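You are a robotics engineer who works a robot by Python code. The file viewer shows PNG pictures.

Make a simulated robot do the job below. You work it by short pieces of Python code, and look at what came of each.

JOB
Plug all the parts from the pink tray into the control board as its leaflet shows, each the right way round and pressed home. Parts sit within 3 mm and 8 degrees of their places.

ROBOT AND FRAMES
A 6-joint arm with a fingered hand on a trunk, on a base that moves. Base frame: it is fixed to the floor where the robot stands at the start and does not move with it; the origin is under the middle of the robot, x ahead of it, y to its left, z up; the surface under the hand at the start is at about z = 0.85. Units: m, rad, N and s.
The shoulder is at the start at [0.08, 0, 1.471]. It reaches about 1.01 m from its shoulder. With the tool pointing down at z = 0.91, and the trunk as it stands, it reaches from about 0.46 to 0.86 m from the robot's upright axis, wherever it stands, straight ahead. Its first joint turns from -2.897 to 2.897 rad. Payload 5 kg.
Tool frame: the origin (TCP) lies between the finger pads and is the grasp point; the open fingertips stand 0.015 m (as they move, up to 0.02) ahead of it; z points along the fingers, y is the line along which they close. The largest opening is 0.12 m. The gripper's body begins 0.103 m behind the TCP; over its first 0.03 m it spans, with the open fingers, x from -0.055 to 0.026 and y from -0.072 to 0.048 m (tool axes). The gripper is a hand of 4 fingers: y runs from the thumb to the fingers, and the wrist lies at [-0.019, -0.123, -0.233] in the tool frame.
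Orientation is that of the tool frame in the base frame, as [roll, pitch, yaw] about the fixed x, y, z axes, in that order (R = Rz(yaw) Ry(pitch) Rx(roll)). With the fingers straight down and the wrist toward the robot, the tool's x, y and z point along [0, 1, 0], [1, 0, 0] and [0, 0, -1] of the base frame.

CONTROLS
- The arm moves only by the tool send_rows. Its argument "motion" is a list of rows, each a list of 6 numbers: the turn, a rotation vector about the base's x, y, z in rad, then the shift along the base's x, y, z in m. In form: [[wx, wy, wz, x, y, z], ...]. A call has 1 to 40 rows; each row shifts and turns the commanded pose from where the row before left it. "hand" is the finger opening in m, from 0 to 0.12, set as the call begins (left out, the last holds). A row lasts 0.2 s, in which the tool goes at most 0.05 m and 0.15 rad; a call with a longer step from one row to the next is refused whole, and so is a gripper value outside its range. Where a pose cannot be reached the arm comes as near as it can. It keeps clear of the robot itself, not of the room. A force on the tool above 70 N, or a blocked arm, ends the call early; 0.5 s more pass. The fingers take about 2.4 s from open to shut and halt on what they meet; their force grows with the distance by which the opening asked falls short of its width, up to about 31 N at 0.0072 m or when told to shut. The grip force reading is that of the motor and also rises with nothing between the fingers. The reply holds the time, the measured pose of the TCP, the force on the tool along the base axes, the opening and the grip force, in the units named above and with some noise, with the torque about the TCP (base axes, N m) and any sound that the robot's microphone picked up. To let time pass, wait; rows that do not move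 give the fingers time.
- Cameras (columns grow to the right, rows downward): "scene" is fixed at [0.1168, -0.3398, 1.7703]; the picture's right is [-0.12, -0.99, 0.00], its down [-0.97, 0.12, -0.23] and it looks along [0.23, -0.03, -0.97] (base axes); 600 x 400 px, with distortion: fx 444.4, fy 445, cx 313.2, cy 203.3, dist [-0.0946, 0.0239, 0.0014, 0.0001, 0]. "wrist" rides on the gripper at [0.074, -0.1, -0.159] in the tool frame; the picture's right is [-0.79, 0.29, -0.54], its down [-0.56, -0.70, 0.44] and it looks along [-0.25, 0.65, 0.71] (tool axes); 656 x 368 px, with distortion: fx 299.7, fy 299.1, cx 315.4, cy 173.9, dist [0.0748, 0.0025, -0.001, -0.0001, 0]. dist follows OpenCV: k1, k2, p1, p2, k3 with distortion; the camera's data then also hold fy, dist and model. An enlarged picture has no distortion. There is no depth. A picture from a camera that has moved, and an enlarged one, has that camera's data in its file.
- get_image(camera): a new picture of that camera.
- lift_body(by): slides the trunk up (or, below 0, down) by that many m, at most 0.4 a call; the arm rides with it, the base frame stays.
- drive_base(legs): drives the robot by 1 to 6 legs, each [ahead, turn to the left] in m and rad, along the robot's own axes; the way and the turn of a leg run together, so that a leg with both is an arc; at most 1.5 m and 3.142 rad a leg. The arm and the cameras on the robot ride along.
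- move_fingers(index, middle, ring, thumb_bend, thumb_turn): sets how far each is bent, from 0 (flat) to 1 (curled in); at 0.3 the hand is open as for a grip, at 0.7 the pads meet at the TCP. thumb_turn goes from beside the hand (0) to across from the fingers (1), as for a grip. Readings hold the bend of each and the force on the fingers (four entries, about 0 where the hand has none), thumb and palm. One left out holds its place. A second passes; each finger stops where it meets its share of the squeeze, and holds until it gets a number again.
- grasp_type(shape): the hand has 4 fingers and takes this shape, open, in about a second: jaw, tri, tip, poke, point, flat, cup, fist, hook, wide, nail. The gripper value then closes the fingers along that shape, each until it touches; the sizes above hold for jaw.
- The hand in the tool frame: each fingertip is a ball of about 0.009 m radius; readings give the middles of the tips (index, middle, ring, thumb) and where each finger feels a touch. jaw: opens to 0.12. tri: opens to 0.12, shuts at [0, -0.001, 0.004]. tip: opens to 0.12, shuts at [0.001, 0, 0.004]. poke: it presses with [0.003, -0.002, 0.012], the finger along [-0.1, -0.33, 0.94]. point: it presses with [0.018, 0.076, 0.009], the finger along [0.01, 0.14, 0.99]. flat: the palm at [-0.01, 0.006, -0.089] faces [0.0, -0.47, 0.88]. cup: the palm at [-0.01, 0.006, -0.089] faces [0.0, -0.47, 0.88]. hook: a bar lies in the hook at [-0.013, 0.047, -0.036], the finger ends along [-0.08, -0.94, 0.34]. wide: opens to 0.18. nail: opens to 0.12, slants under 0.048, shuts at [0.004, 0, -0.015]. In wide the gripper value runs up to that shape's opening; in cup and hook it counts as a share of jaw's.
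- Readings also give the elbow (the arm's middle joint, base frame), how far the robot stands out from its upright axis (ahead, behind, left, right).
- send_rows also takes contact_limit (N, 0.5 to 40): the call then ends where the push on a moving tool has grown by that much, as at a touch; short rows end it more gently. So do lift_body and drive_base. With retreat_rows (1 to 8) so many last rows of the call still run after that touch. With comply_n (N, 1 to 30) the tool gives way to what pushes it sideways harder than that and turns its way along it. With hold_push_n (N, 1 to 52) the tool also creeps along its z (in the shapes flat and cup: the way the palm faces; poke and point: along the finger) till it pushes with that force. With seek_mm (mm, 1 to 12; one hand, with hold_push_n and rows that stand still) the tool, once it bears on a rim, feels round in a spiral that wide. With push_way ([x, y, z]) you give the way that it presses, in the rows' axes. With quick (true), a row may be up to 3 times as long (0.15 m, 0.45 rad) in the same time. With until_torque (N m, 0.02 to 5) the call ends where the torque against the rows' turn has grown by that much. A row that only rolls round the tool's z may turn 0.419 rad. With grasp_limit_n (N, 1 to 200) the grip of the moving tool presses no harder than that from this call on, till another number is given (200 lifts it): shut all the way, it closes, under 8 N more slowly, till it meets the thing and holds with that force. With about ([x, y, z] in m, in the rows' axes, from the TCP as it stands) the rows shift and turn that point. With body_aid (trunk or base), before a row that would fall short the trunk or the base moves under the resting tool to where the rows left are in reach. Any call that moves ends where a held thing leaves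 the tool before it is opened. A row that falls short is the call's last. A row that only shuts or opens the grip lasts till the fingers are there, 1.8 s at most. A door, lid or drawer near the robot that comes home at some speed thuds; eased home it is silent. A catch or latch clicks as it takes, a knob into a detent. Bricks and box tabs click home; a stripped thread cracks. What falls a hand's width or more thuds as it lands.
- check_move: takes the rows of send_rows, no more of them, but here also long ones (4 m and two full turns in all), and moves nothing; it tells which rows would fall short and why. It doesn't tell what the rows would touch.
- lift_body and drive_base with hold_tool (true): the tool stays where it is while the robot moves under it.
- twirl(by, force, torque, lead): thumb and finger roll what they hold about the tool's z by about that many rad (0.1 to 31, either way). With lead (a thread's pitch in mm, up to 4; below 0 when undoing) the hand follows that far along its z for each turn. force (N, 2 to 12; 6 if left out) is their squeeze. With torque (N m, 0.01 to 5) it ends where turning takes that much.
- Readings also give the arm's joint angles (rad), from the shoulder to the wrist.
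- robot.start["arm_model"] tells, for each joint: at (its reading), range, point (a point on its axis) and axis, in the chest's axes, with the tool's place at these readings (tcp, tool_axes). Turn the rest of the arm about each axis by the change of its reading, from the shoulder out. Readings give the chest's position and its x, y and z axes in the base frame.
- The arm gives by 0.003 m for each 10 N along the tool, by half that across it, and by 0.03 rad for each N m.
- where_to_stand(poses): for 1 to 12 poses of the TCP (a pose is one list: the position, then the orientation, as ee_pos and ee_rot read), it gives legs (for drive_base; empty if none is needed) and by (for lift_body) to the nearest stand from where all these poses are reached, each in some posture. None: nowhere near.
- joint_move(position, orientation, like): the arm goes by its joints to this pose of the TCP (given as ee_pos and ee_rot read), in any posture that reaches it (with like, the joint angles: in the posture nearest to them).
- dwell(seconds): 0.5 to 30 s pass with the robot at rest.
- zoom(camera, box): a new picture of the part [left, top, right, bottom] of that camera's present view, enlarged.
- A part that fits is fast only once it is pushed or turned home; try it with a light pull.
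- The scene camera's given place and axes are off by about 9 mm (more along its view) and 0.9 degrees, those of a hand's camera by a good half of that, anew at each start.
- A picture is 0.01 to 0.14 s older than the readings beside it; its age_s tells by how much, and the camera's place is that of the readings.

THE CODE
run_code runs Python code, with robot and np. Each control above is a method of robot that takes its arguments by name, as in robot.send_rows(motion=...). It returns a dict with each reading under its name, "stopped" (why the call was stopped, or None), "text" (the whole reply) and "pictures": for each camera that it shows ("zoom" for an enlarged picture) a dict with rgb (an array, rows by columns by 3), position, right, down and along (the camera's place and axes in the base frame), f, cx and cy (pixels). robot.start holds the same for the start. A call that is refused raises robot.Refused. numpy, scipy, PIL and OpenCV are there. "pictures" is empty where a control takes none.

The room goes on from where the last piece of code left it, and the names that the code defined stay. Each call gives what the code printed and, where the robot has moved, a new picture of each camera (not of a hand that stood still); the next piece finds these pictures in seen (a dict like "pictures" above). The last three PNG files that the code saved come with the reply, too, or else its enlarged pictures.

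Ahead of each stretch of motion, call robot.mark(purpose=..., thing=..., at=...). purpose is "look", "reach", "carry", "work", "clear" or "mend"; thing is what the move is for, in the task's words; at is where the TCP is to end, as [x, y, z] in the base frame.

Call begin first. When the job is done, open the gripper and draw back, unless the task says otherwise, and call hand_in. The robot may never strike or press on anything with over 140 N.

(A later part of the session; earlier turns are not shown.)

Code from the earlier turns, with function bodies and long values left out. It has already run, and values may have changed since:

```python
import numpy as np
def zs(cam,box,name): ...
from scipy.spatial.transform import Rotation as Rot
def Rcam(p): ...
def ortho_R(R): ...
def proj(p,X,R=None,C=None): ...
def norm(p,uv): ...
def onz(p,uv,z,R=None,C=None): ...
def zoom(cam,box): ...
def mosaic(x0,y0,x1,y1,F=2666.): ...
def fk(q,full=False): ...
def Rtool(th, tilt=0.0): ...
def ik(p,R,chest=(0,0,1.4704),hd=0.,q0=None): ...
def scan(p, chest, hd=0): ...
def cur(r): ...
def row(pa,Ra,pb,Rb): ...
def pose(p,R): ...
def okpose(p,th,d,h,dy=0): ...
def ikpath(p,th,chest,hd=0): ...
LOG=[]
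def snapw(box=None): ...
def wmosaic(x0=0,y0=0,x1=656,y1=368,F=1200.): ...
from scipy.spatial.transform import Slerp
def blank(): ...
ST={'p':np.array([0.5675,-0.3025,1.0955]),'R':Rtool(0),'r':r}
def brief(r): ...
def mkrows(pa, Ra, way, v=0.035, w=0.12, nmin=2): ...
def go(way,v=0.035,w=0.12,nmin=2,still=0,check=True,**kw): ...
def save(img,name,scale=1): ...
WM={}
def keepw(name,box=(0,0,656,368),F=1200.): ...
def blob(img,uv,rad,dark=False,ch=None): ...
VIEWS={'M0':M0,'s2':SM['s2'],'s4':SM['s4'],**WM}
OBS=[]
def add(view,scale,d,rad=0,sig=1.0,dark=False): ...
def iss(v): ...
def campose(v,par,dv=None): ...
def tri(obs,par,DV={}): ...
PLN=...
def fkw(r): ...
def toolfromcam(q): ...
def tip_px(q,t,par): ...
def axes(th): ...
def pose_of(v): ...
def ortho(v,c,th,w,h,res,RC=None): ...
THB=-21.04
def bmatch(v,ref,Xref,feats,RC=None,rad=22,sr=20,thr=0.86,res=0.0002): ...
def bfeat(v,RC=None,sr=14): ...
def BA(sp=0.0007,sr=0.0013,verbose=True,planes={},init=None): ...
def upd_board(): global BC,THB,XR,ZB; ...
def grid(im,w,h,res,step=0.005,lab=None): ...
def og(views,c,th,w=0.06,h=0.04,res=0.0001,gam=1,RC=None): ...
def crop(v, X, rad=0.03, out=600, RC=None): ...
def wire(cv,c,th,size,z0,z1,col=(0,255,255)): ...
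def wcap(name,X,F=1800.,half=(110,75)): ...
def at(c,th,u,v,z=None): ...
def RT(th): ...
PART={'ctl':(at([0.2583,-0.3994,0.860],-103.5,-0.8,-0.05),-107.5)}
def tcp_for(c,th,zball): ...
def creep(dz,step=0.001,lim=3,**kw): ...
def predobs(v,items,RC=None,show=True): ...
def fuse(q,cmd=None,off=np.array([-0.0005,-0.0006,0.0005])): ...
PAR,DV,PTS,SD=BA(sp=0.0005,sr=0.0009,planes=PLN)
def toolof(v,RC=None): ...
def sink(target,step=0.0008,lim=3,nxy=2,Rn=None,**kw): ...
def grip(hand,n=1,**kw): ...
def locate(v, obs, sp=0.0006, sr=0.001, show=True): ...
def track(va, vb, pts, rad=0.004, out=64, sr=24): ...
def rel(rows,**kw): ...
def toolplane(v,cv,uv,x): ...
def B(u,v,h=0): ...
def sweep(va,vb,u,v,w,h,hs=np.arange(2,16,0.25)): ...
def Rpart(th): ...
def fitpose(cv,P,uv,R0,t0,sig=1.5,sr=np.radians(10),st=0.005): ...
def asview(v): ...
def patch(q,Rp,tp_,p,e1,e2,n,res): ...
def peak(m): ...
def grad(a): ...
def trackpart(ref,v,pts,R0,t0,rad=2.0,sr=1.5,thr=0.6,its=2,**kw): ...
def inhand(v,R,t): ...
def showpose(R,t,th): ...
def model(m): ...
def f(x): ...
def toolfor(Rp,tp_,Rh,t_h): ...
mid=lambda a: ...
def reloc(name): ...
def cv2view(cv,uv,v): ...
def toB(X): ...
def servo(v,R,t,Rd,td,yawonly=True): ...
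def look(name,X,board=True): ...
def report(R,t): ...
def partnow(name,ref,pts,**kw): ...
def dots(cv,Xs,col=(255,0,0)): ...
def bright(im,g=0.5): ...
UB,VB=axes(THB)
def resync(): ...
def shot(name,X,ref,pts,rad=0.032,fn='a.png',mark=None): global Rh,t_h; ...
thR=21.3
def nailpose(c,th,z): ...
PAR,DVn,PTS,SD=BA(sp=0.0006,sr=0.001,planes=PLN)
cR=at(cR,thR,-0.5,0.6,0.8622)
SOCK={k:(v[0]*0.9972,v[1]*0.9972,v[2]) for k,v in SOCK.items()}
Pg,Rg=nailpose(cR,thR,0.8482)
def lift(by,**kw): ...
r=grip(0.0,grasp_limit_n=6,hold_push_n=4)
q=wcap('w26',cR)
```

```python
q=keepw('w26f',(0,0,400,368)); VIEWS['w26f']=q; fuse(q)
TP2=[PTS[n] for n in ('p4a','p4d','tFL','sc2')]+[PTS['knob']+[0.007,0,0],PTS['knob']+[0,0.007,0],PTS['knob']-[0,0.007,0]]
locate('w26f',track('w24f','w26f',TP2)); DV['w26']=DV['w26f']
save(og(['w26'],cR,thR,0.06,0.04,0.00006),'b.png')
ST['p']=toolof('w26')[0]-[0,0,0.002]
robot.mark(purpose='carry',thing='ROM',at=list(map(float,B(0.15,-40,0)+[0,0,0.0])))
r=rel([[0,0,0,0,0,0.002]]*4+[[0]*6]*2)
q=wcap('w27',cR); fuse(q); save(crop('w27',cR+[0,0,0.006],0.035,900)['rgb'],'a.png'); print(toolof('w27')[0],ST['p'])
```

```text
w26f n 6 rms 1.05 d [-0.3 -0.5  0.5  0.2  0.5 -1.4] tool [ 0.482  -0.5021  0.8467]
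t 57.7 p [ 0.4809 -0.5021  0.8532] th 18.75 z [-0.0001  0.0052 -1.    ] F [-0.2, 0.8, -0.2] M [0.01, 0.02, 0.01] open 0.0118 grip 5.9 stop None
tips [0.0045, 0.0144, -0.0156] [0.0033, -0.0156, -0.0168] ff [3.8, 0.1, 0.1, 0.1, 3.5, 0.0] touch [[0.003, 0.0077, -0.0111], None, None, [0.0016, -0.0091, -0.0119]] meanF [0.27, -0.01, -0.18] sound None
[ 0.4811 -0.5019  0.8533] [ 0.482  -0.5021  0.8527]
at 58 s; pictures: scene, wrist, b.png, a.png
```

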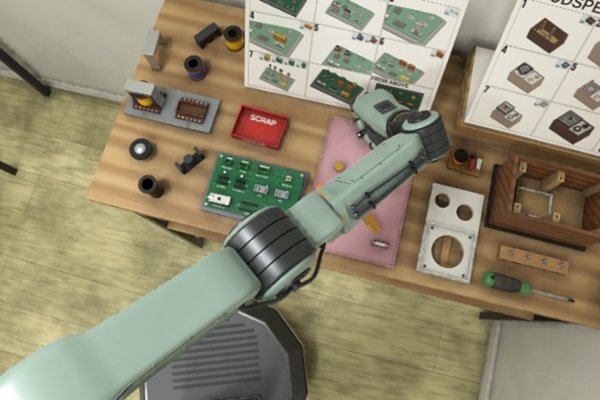

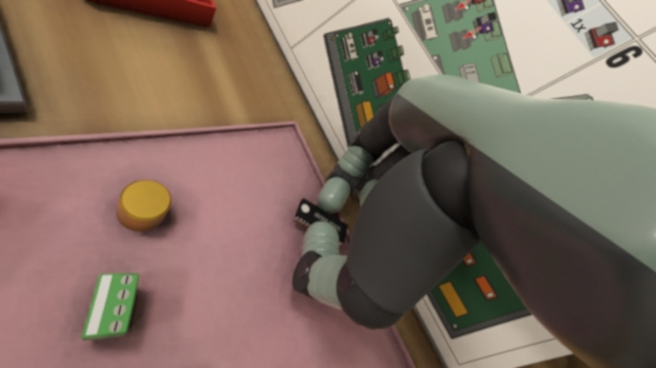

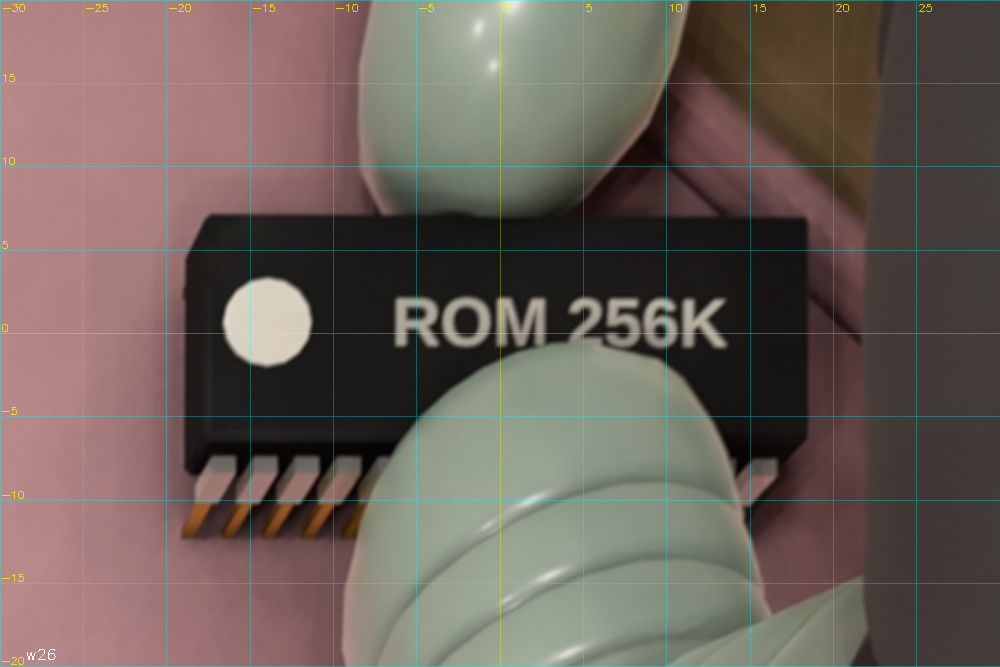

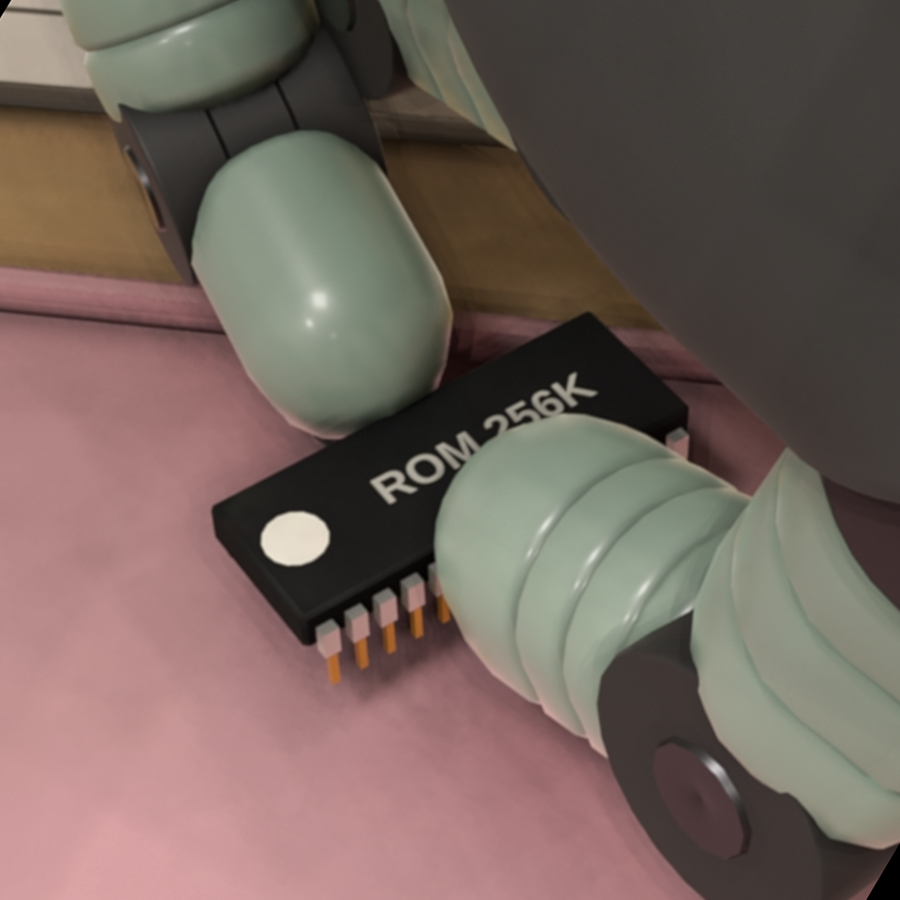

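```python
R26=Rpart(thR-0.2); t26=at(cR,thR,0.45,0.3)
RTP=[(-14.3,0,0),(-5,0,0),(11.5,0.5,0),(-18,6.7,0),(18,6.7,0),(-16.5,-7.6,-3),(-14,-7.6,-6.5),(-11.4,-7.6,-4),(16.5,-7.6,-2)]
Rh,t_h=inhand('w26',R26,t26); print(t_h)
def partnow(name,ref,pts,**kw):
    P,Rt=toolof(name); R,t=trackpart(ref,name,pts,Rt@Rh,P+Rt@t_h,**kw); report(R,t); return R,t
def hrep(v,R,t):
    a,b=inhand(v,R,t); print('  inhand t',(b*1e3).round(2),'rot',np.degrees(Rot.from_matrix(np.diag([-1,1,-1.]).T@a).as_rotvec()).round(2))
hrep('w26',R26,t26)
R27,t27=partnow('w27',('w26',R26,t26),RTP,sr=1.5,rad=2.5); hrep('w27',R27,t27)
r=rel([[0,0,0,0,0,0.001]]*5)
q=wcap('w28',cR); fuse(q); R28,t28=partnow('w28',('w26',R26,t26),RTP,sr=1.5,rad=2.5); hrep('w28',R28,t28)
save(crop('w28',cR+[0,0,0.01],0.035,900)['rgb'],'a.png')
```

```text
[ 0.0043 -0.001  -0.0155]
  inhand t [  4.34  -1.   -15.52] rot [-0.16 -0.21  2.21]
 fit n 9 rms 0.66 rot deg [-1.56 -1.47 -0.25] sd [0.63 0.4  0.25] dt mm [ 0.27  0.18 -1.39] sd [0.37 0.09 0.47]
 fit n 9 rms 0.61 rot deg [-0.29  0.08  0.12] sd [0.6  0.39 0.26] dt mm [-0.02 -0.02  0.05] sd [0.37 0.09 0.46]
  board uvh [198.02 187.2   -5.3 ] rot [-1.34 -1.99 42.13]
  inhand t [  4.1   -0.83 -14.19] rot [-1.98 -1.63  2.07]
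t 59.0 p [ 0.4812 -0.503   0.8593] th 18.75 z [-0.0001  0.0052 -1.    ] F [-0.1, 0.2, -0.8] M [0.01, 0.0, 0.02] open 0.0118 grip 6.0 stop None
tips [0.0045, 0.0144, -0.0156] [0.0026, -0.0155, -0.017] ff [4.4, 0.1, 0.1, 0.0, 4.3, 0.0] touch [[0.0018, 0.0081, -0.0097], None, None, [0.0025, -0.0082, -0.0126]] meanF None sound None
 fit n 9 rms 0.85 rot deg [-0.53 -1.83  0.8 ] sd [0.69 0.42 0.26] dt mm [ 0.12  0.08 -1.48] sd [0.4  0.09 0.5 ]
 fit n 9 rms 0.64 rot deg [-0.37  0.1   0.16] sd [0.62 0.41 0.25] dt mm [-0.01 -0.    0.03] sd [0.38 0.09 0.47]
  board uvh [198.84 187.79   0.03] rot [-0.32 -2.   43.2 ]
  inhand t [  4.23  -0.92 -14.07] rot [-1.04 -1.97  3.16]
at 59 s; pictures: scene, wrist, a.png
```

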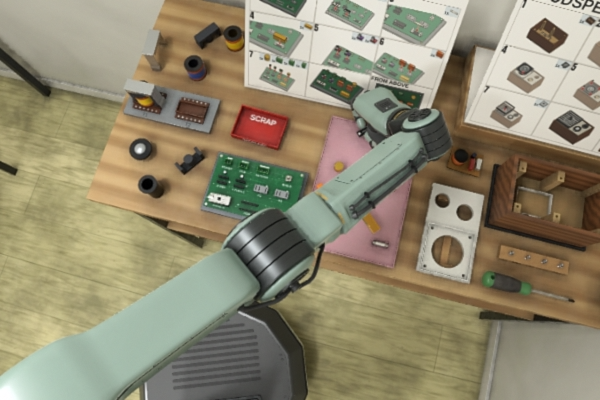

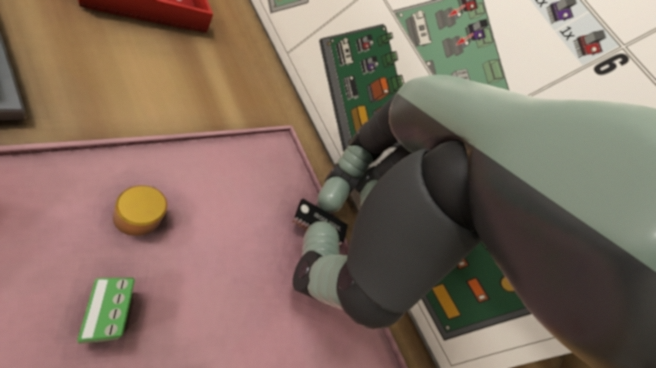

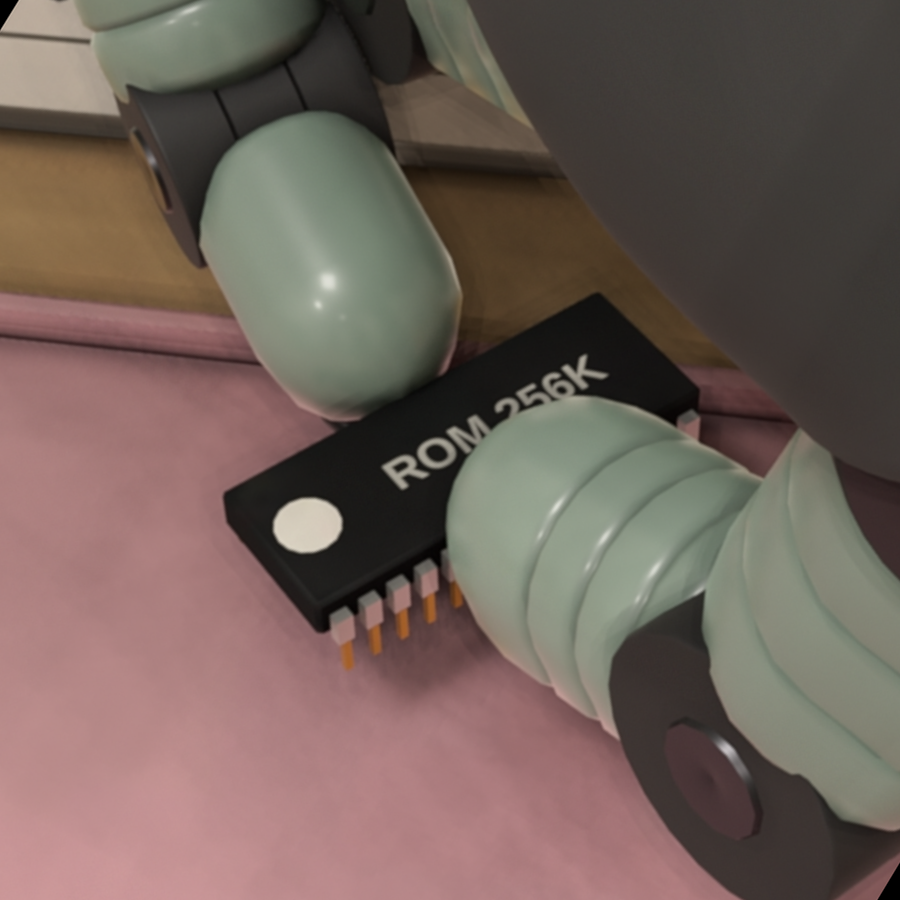

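```python
Rh,t_h=inhand('w28',R28,t28)
def toolfor(Rp,tp_,Rh,t_h):
    R=Rp@Rh.T; return tp_-R@t_h,R
def carry(P,R,zs=0.897,up=0.016,dn=0.008,v=0.026,w=0.11,**kw):
    p0_=ST['p'].copy(); R0_=ST['R']; sl=Slerp([0,1],Rot.from_matrix([R0_,R])); mid=lambda a:sl(a).as_matrix()
    D=np.linalg.norm((P-p0_)[:2]); a=min(0.3,0.02/D)
    way=[(np.r_[p0_[:2],max(p0_[2]+0.002,zs-0.018)],R0_),(np.r_[(p0_*(1-a)+P*a)[:2],zs],mid(a*0.6)),(np.r_[(p0_*a+P*(1-a))[:2],max(zs,P[2]+dn+0.006)],mid(1-a*0.4)),(P+[0,0,dn],R),(P,R)]
    return go(way,v=v,w=w,still=1,**kw)
ST['p']=(toolof('w28')[0]+ST['p'])/2
su,sv,sh=SOCK['rom']
P,R=toolfor(Rpart(THB),B(su,sv,sh+7.8+3.5),Rh,t_h); print(P)
robot.mark(purpose='carry',thing='ROM',at=list(map(float,P-[0,0,0.004])))
r=carry(P,R,zs=0.894); print(r['touch'],r['finger forces'])
HOL=[B(su-16.51+2.54*i,sv-7.62,sh) for i in (0,1,2,3,13)]
R29,t29=shot('w29',B(su,sv,12),('w26',R26,t26),RTP,mark=HOL); hrep('w29',R29,t29); print(toB(t29+R29@np.array([0,0,-0.0078])),ST['p'])
```

```text
[ 0.3384 -0.2355  0.8745]
t 62.5 p [ 0.3388 -0.2353  0.8732] th -24.43 z [ 0.0295  0.0272 -0.9992] F [-0.1, -0.1, 0.9] M [-0.03, -0.03, 0.0] open 0.0118 grip 6.2 stop None
[[0.0021, 0.0085, -0.0103], None, None, [0.003, -0.0081, -0.0114]] [4.3, 0.1, 0.0, 0.0, 4.2, 0.0]
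w29f n 22 rms 0.37 d [ 0.   0.3 -0.2 -1.1  1.1  1. ] tool [ 0.3371 -0.2341  0.8749]
 fit n 9 rms 0.62 rot deg [ 0.12 -0.32  0.06] sd [0.62 0.41 0.25] dt mm [-0.09 -0.18  0.02] sd [0.23 0.31 0.47]
 fit n 9 rms 0.62 rot deg [-0.05  0.01  0.01] sd [0.62 0.41 0.25] dt mm [-0.   -0.    0.01] sd [0.23 0.31 0.47]
  board uvh [ -0.67 -41.89  16.25] rot [ 0.01 -0.24  0.05]
  inhand [ 0.0043 -0.0011 -0.0141]
  inhand t [  4.31  -1.11 -14.09] rot [-0.96 -2.28  3.23]
[ -0.6418 -41.8854   8.4492] [ 0.3384 -0.2355  0.8745]
at 62 s; pictures: scene, wrist, a.png
```

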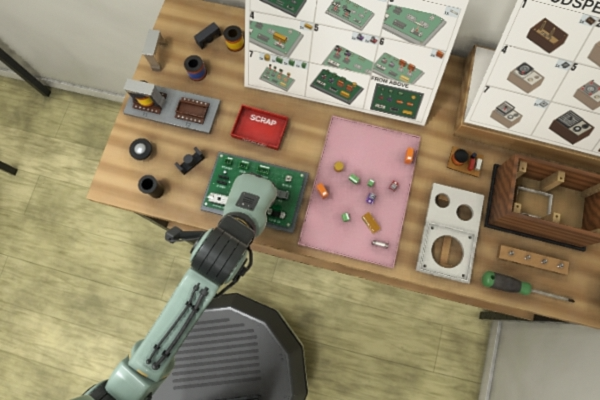

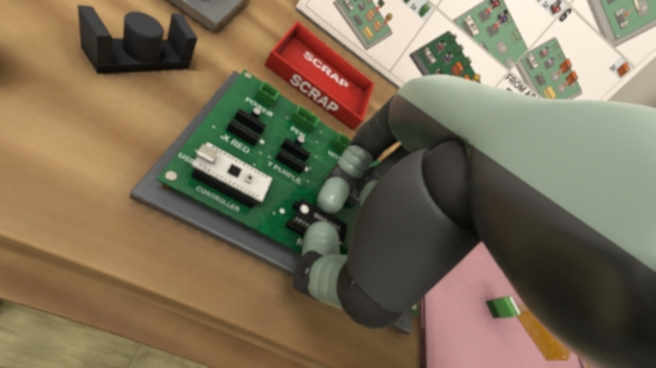

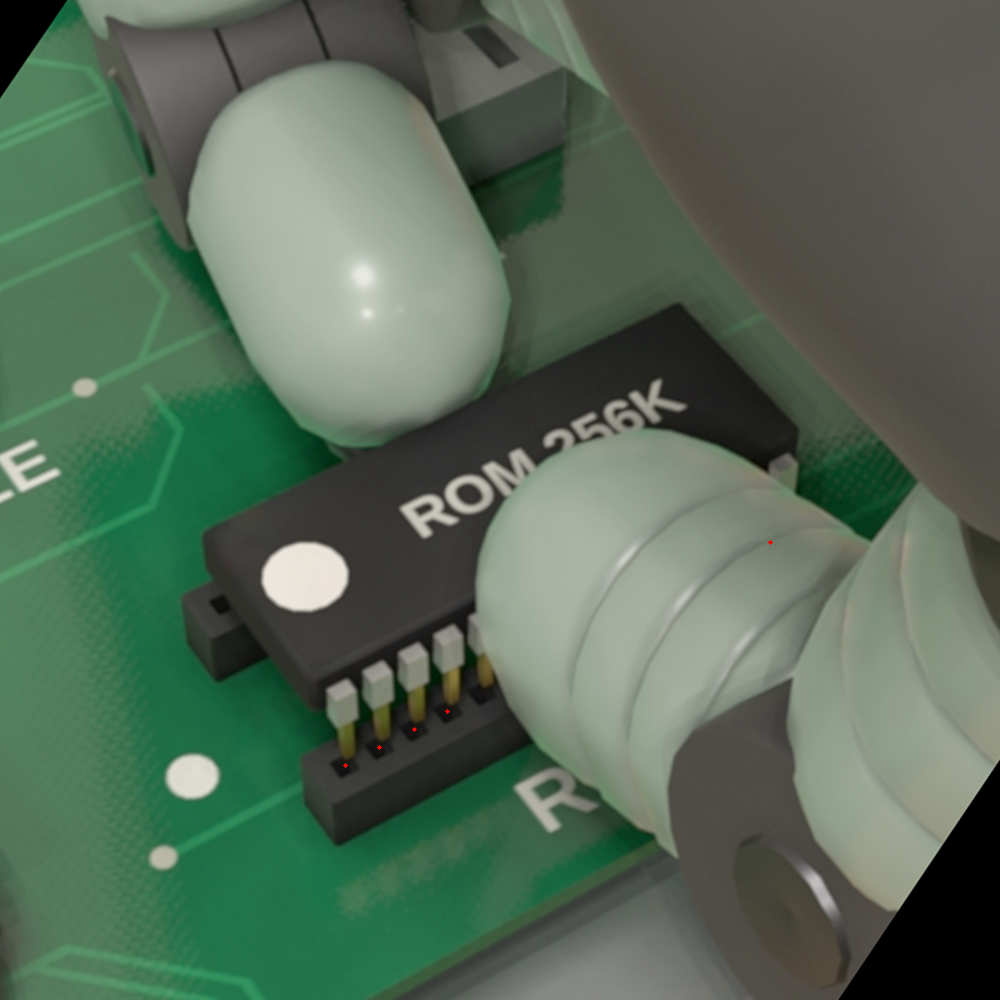

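```python
def land(tip,target,extra=0.002,step=0.0009,lim=3,dyaw=0.):
    d=np.array(target)-tip; n=max(2,int(round(abs(d[2])/step))); m=int(round(extra/step))
    rows=[[0,0,np.radians(dyaw)/n,*(d/n)]]*n+[[0,0,0,0,0,-step]]*m
    p0_=ST['p'].copy(); R0_=ST['R']; z0=toolof(LASTV[0])[0][2]
    r=rel(rows,contact_limit=lim)
    if r['stopped']:
        dz=(r['ee_pos'][2]+fkw(r)[0][2])/2-z0; a=min(1,dz/d[2]); ST['p']=p0_+np.r_[d[:2]*a,dz]; ST['R']=Rot.from_rotvec([0,0,np.radians(dyaw)*a]).as_matrix()@R0_
    if 'heard' in r['text']: print(r['text'][r['text'].index('heard'):])
    return r
LASTV=['w29']
r=land(t29+R29@np.array([0,0,-0.0078]),B(su,sv,sh))
R30,t30=shot('w30',B(su,sv,12),('w26',R26,t26),RTP[:6]+RTP[8:],mark=HOL); hrep('w30',R30,t30); print(toB(t30+R30@np.array([0,0,-0.0078])),ST['p'])
```

```text
t 64.1 p [ 0.3388 -0.2372  0.8722] th -24.43 z [ 0.0295  0.0272 -0.9992] F [-0.4, -0.3, 0.4] M [0.02, 0.0, 0.02] open 0.0111 grip 6.0 stop stopped in row 5: the force on the tool changed by as much as was asked; the commanded pose now lies on the row's line, as far along as the tool got
tips [0.005, 0.0135, -0.0149] [0.0044, -0.016, -0.017] ff [4.5, 0.0, 0.0, 0.1, 5.7, 0.0] touch [[0.0018, 0.0071, -0.0101], None, None, [0.0034, -0.0086, -0.0126]] meanF None sound None
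w30f n 22 rms 0.34 d [-0.2  0.1  0.2 -1.3  0.2  1.6] tool [ 0.3377 -0.2363  0.8733]
 fit n 7 rms 0.27 rot deg [ 0.17 -1.2  -0.48] sd [0.6  0.45 0.29] dt mm [-0.39 -0.39 -0.46] sd [0.24 0.32 0.49]
 fit n 7 rms 0.23 rot deg [-0.1   0.    0.02] sd [0.6  0.45 0.29] dt mm [-0.02 -0.02  0.03] sd [0.24 0.32 0.48]
  board uvh [  0.71 -40.97  14.28] rot [ 0.05 -1.38 -0.35]
  inhand [ 0.0047 -0.0016 -0.0137]
  inhand t [  4.67  -1.56 -13.66] rot [-0.85 -3.47  2.78]
[  0.8954 -40.963    6.4802] [ 0.3396 -0.2366  0.8713]
at 64 s; pictures: scene, wrist, a.png
```

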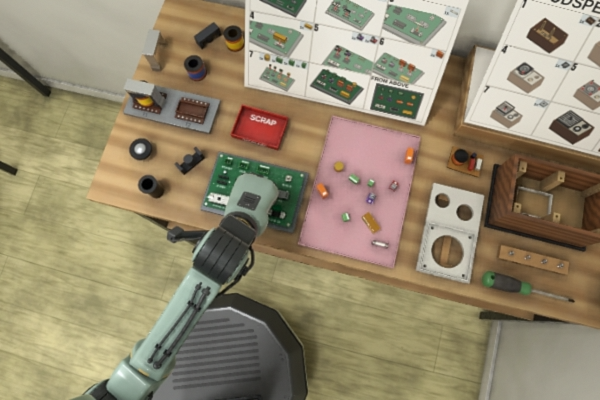

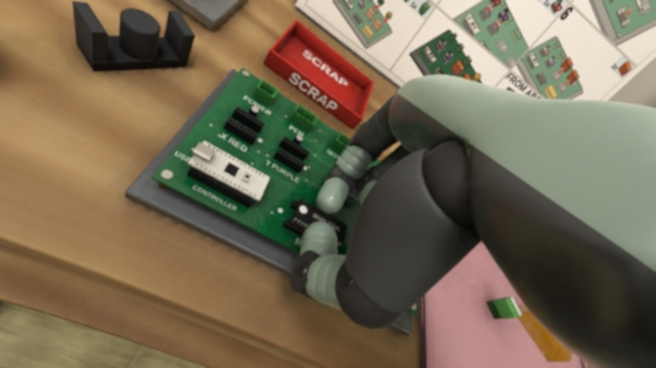

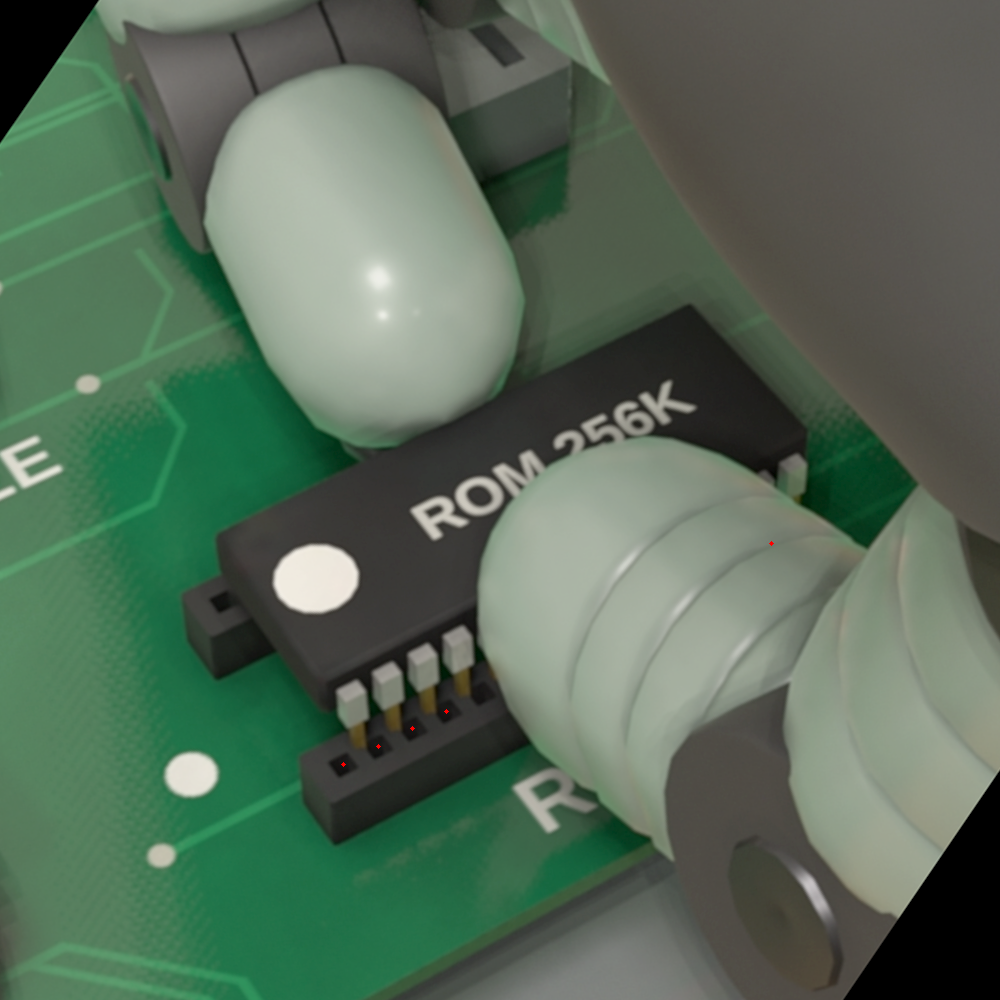

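```python
d=(-1.1*UB-0.8*VB)*1e-3
UB,VB=axes(THB)
r=rel([[0,0,0,0,0,0.0018],[0,0,0,*(d*0.6)],[0,0,0,*(d*0.4)],[0,0,0,0,0,-0.0008],[0,0,0,0,0,-0.0008],[0]*6])
R31,t31=shot('w31',B(su,sv,12),('w26',R26,t26),RTP[:6]+RTP[8:],mark=HOL); hrep('w31',R31,t31); print(toB(t31+R31@np.array([0,0,-0.0078])),ST['p'])
```

```text
t 65.3 p [ 0.3386 -0.2344  0.8734] th -24.43 z [ 0.0295  0.0272 -0.9992] F [0.8, -0.1, 1.8] M [0.0, -0.02, -0.03] open 0.0109 grip 6.2 stop None
tips [0.005, 0.0135, -0.0149] [0.0044, -0.016, -0.017] ff [4.6, 0.1, 0.0, 0.0, 4.4, 0.1] touch [[0.0033, 0.0074, -0.0105], None, None, [0.0041, -0.0087, -0.0117]] meanF None sound None
w31f n 22 rms 0.36 d [-0.1  0.2  0.  -1.   1.   1.4] tool [ 0.3379 -0.2339  0.8736]
 fit n 6 rms 0.35 rot deg [ 1.37  3.58 -2.16] sd [0.79 0.49 0.31] dt mm [-0.37 -0.44  0.36] sd [0.33 0.42 0.65]
 fit n 7 rms 0.39 rot deg [ 0.01 -0.48 -0.44] sd [0.62 0.44 0.29] dt mm [ 0.16  0.24 -0.33] sd [0.25 0.33 0.5 ]
  board uvh [ -1.76 -41.84  14.62] rot [ 1.46  1.71 -2.96]
  inhand [ 0.0049 -0.0018 -0.0137]
  inhand t [  4.89  -1.77 -13.68] rot [ 0.52 -0.35  0.2 ]
[ -1.9898 -41.636    6.8237] [ 0.3393 -0.2353  0.8715]
at 65 s; pictures: scene, wrist, a.png
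```

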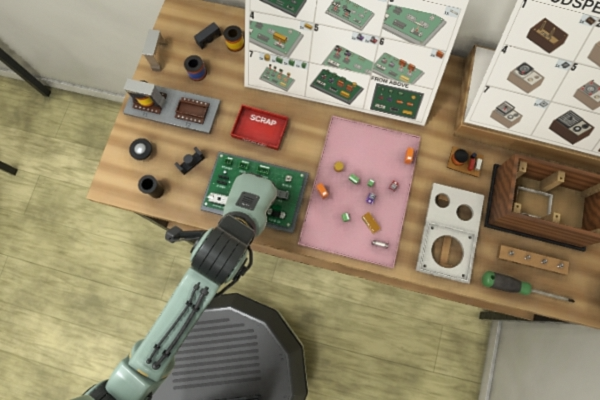

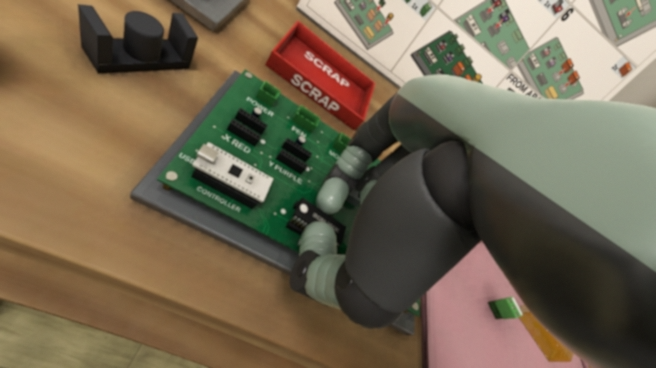

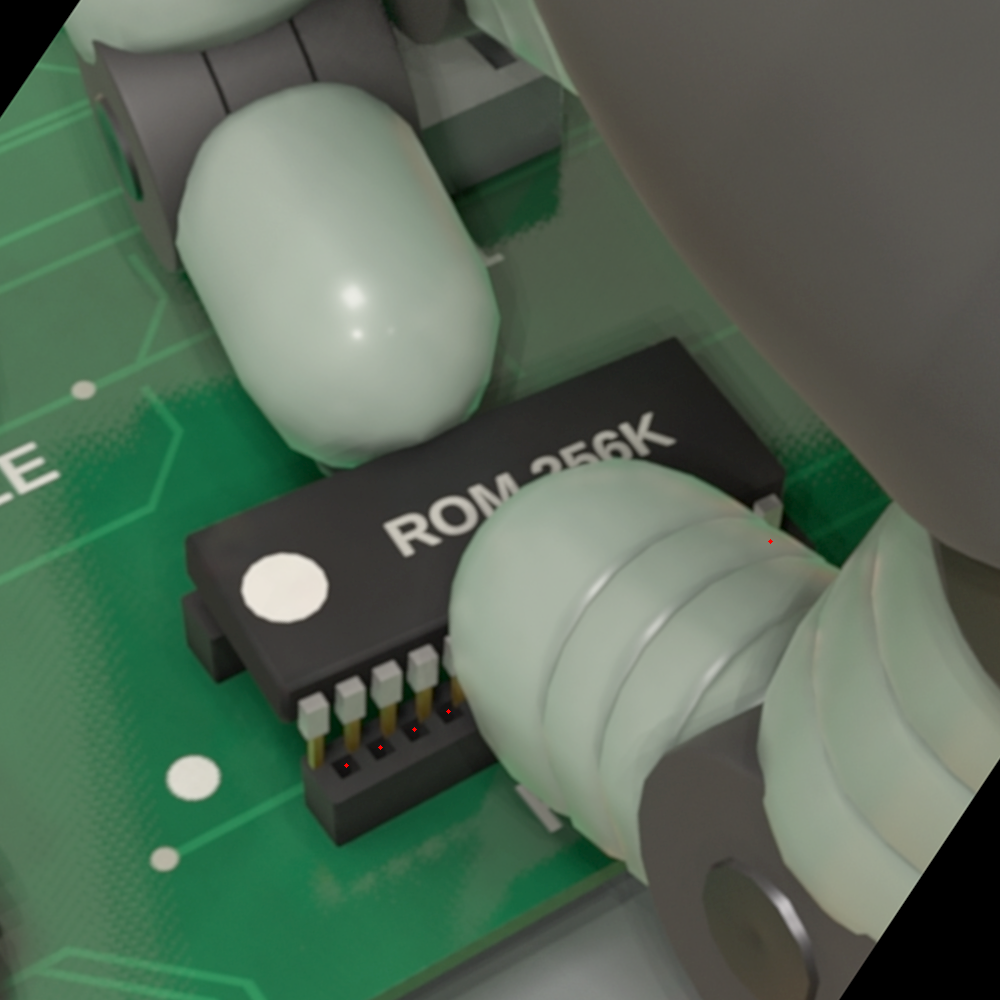

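```python
r=rel([[0]*6,[0,0,0,0,0,0.002],[0,0,0,0,0,0.005],[0,0,0,0,0,0.004]],hand=0.021)
look('w32',B(su,sv,12)); R32,t32=trackpart(('w26',R26,t26),'w32',RTP[:6]+RTP[8:],R31,t31,sr=2,its=3); report(R32,t32)
cv=crop('w32',B(su,sv,12),0.032,1000); cv['rgb']=bright(cv['rgb'],0.7); dots(cv,HOL); save(cv['rgb'],'a.png'); print(ST['p'])
```

```text
t 67.4 p [ 0.3374 -0.2341  0.8835] th -24.43 z [ 0.0295  0.0272 -0.9992] F [-1.1, 0.5, 0.4] M [0.0, 0.0, 0.0] open 0.0214 grip 0.1 stop None
tips [0.0036, 0.0202, -0.0152] [0.0025, -0.0207, -0.0173] ff [0.0, 0.0, 0.1, 0.1, 0.0, 0.0] touch None meanF None sound None
w32f n 24 rms 0.34 d [ 0.1  0.2  0.  -0.9  0.8  1.9] tool [ 0.3373 -0.2342  0.8851]
 fit n 2 rms 0.01 rot deg [-0.12  0.08  3.73] sd [9.5  3.73 0.98] dt mm [ 0.28 -1.36 -0.99] sd [1.78 2.4  3.9 ]
 fit n 4 rms 0.20 rot deg [-2.47 -1.71 -0.14] sd [2.14 1.09 0.49] dt mm [ 0.91  1.26 -1.98] sd [0.75 0.99 1.67]
 fit n 4 rms 0.21 rot deg [ 0.3  -0.34 -0.07] sd [2.19 1.1  0.52] dt mm [ 0.37  0.61 -0.9 ] sd [0.75 0.99 1.68]
  board uvh [ -0.39 -41.28  10.69] rot [-0.76 -0.32  0.59]
[ 0.3393 -0.2353  0.8825]
at 67 s; pictures: scene, wrist, a.png
```

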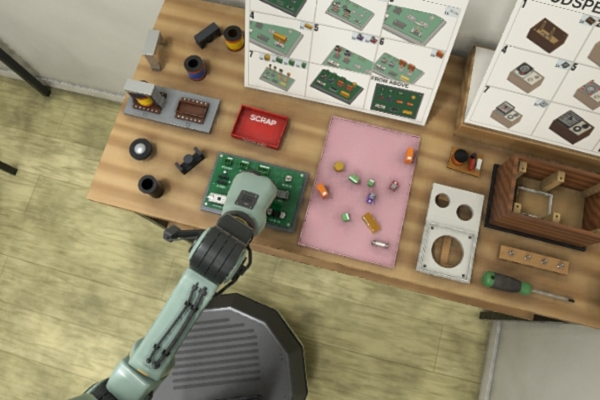

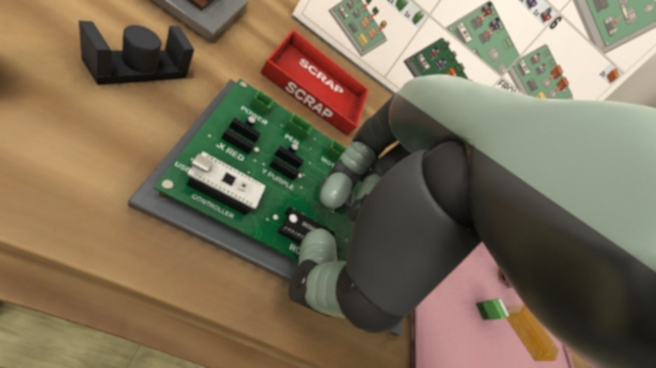

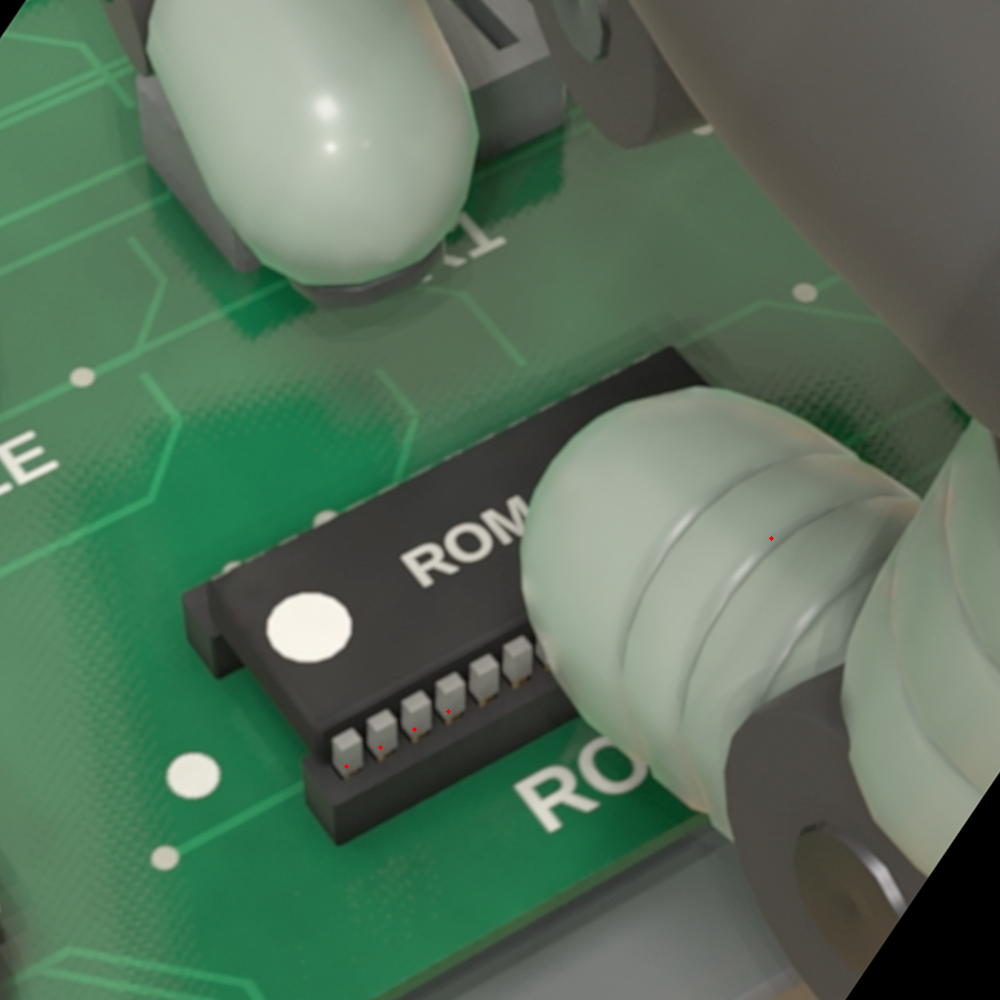

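```python
def heard(r):
    t=r['text']; print('HEARD:',t[t.index('heard'):].split('\n')[0] if 'heard' in t else None)
def nowpose():
    r=ST['r']; return (np.array(r['ee_pos'])+fkw(r)[0])/2
def press_top(name,u,v,h,F=22,th=None,n=7,v0=None):
    th=THB-2 if th is None else th
    Rn=Rtool(th); tgt=B(u,v,h+2.0)-Rn@np.array([0.0045,-0.002,-0.006])
    if v0 is not None: ST['p']=toolof(v0)[0].copy()
    robot.mark(purpose='work',thing=name,at=list(map(float,tgt-[0,0,0.004])))
    r=go([(np.r_[tgt[:2],max(tgt[2],ST['p'][2]-0.002)],Rn),(tgt,Rn)],v=0.004,hand=0.0,grasp_limit_n=8)
    r=rel([[0]*6]*n,hold_push_n=F,push_way=[0,0,-1]); heard(r)
    ST['p'][2]=nowpose()[2]+0.001-0.00045*r['contact_force'][2]
    return r
r=press_top('ROM',su,sv,9.5,v0='w32')
look('w33',B(su,sv,12)); cv=crop('w33',B(su,sv,12),0.032,1000); cv['rgb']=bright(cv['rgb'],0.7); dots(cv,HOL); save(cv['rgb'],'a.png')
```

```text
t 68.7 p [ 0.34   -0.2369  0.877 ] th -23.42 z [ 0.0018  0.0057 -1.    ] F [-1.2, 0.1, 0.2] M [0.03, 0.02, 0.06] open 0.0 grip 0.9 stop None
t 70.2 p [ 0.3418 -0.2379  0.8718] th -23.60 z [ 0.012   0.0035 -0.9999] F [-0.9, 0.1, 20.3] M [0.14, 0.01, -0.02] open 0.0 grip 7.8 stop None
tips [0.0062, 0.0059, -0.0172] [0.0026, -0.009, -0.0183] ff [0.0, 0.1, 0.1, 0.0, 17.6, 0.0] touch [None, None, None, [0.0038, -0.0061, -0.012]] meanF [0.6, -0.87, 16.33] sound None
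HEARD: heard: snap
Traceback (most recent call last):
  File "code38", line 5, in reloc
    m=bfeat(name+'f'); locate(name+'f',[(XR[allf[n][1],allf[n][0]],uv,0.8) for n,uv in m.items()]+EXTRA.get(name,[]),show=it==1)
                       ~~~~~~^^^^^^^^^^^^^^^^^^^^^^^^^^^^^^^^^^^^^^^^^^^^^^^^^^^^^^^^^^^^^^^^^^^^^^^^^^^^^^^^^^^^^^^^^^^^^^^^^^^
  File "code27", line 8, in locate
    s=least_squares(f,np.zeros(6),x_scale=0.001,loss='soft_l1',f_scale=2); DV[v]=s.x
  File "code27", line 7, in f
    R,C=campose(v,PAR,d); return np.r_[((proj(q,X,R,C)-uv)/sg[:,None]).ravel(),d[:3]/sr,(d[3:]-np.cross(d[:3],arm))/sp]
                                         ~~~~^^^^^^^^^
  File "code7", line 11, in proj
    Y=(np.asarray(X,float)-C)@R
       ~~~~~~~~~~~~~~~~~~~^~
ValueError: operands could not be broadcast together with shapes (0,) (3,)
at 70 s; pictures: scene, wrist, 1213_zoom.png, 1214_zoom.png, 1215_zoom.png
```

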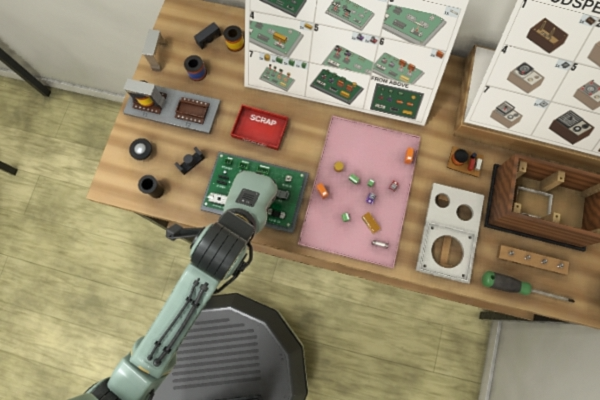

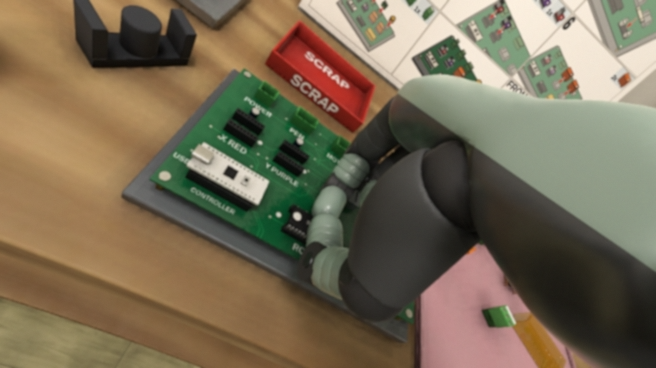

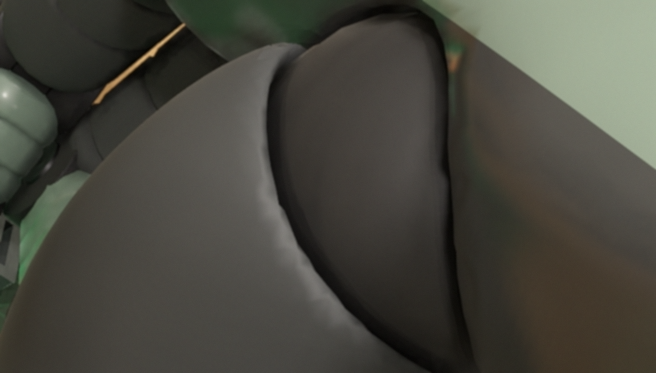

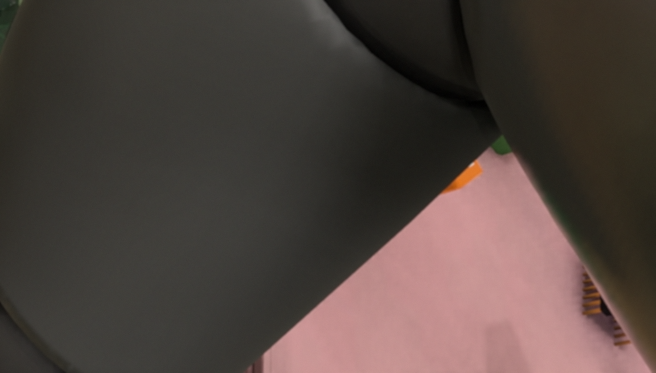

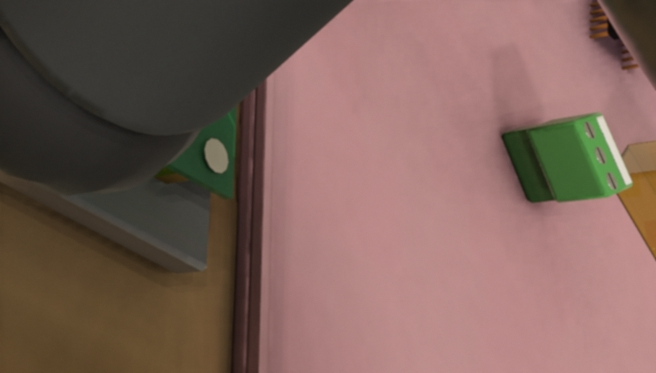

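```python
def look(name,X,board=True,usecmd=False):
    q=wcap(name,X,half=(75,60)); fuse(q)
    q2=keepw(name+'f',(0,0,520,368)); VIEWS[name+'f']=q2; fuse(q2)
    if board: reloc(name)
    return q
fuse(WM['w33']); fuse(WM['w33f']); reloc('w33')
cv=crop('w33',B(su,sv,12),0.032,700); cv['rgb']=bright(cv['rgb'],0.7); save(cv['rgb'],'c.png')
Xf=tri([('s4',(1152,872)),('w5f',(1268,552))],PAR,DV); print(Xf)
a=og(['s4','w5f'],Xf,-17.5,0.05,0.03,0.00008)
b=np.hstack([crop(v,Xf,0.022,625)['rgb'] for v in ('w4h','w5f')])
save(np.vstack([a,bright(b,0.7)]),'a.png')
a=og(['M0','w3'],B(60,-40,10),THB,0.05,0.03,0.00008,gam=0.6)
for v in ('w13f','w21f'): print(v,DV[v])
b=np.hstack([crop(v,B(60,-40,6),0.025,625)['rgb'] for v in ('w3','w21f')])
save(np.vstack([a,bright(b,0.7)]),'b.png')
```

```text
w33f n 23 rms 0.30 d [ 0.  -0.1 -0.  -0.9  0.5  1.8] tool [ 0.3411 -0.2374  0.8745]
[ 0.2306 -0.4944  0.863 ]
w13f [ 0.0004 -0.0004 -0.0003 -0.     -0.      0.    ]
w21f [-0.0002  0.      0.0001 -0.0003  0.0006  0.0001]
at 70 s; pictures: c.png, a.png, b.png
```

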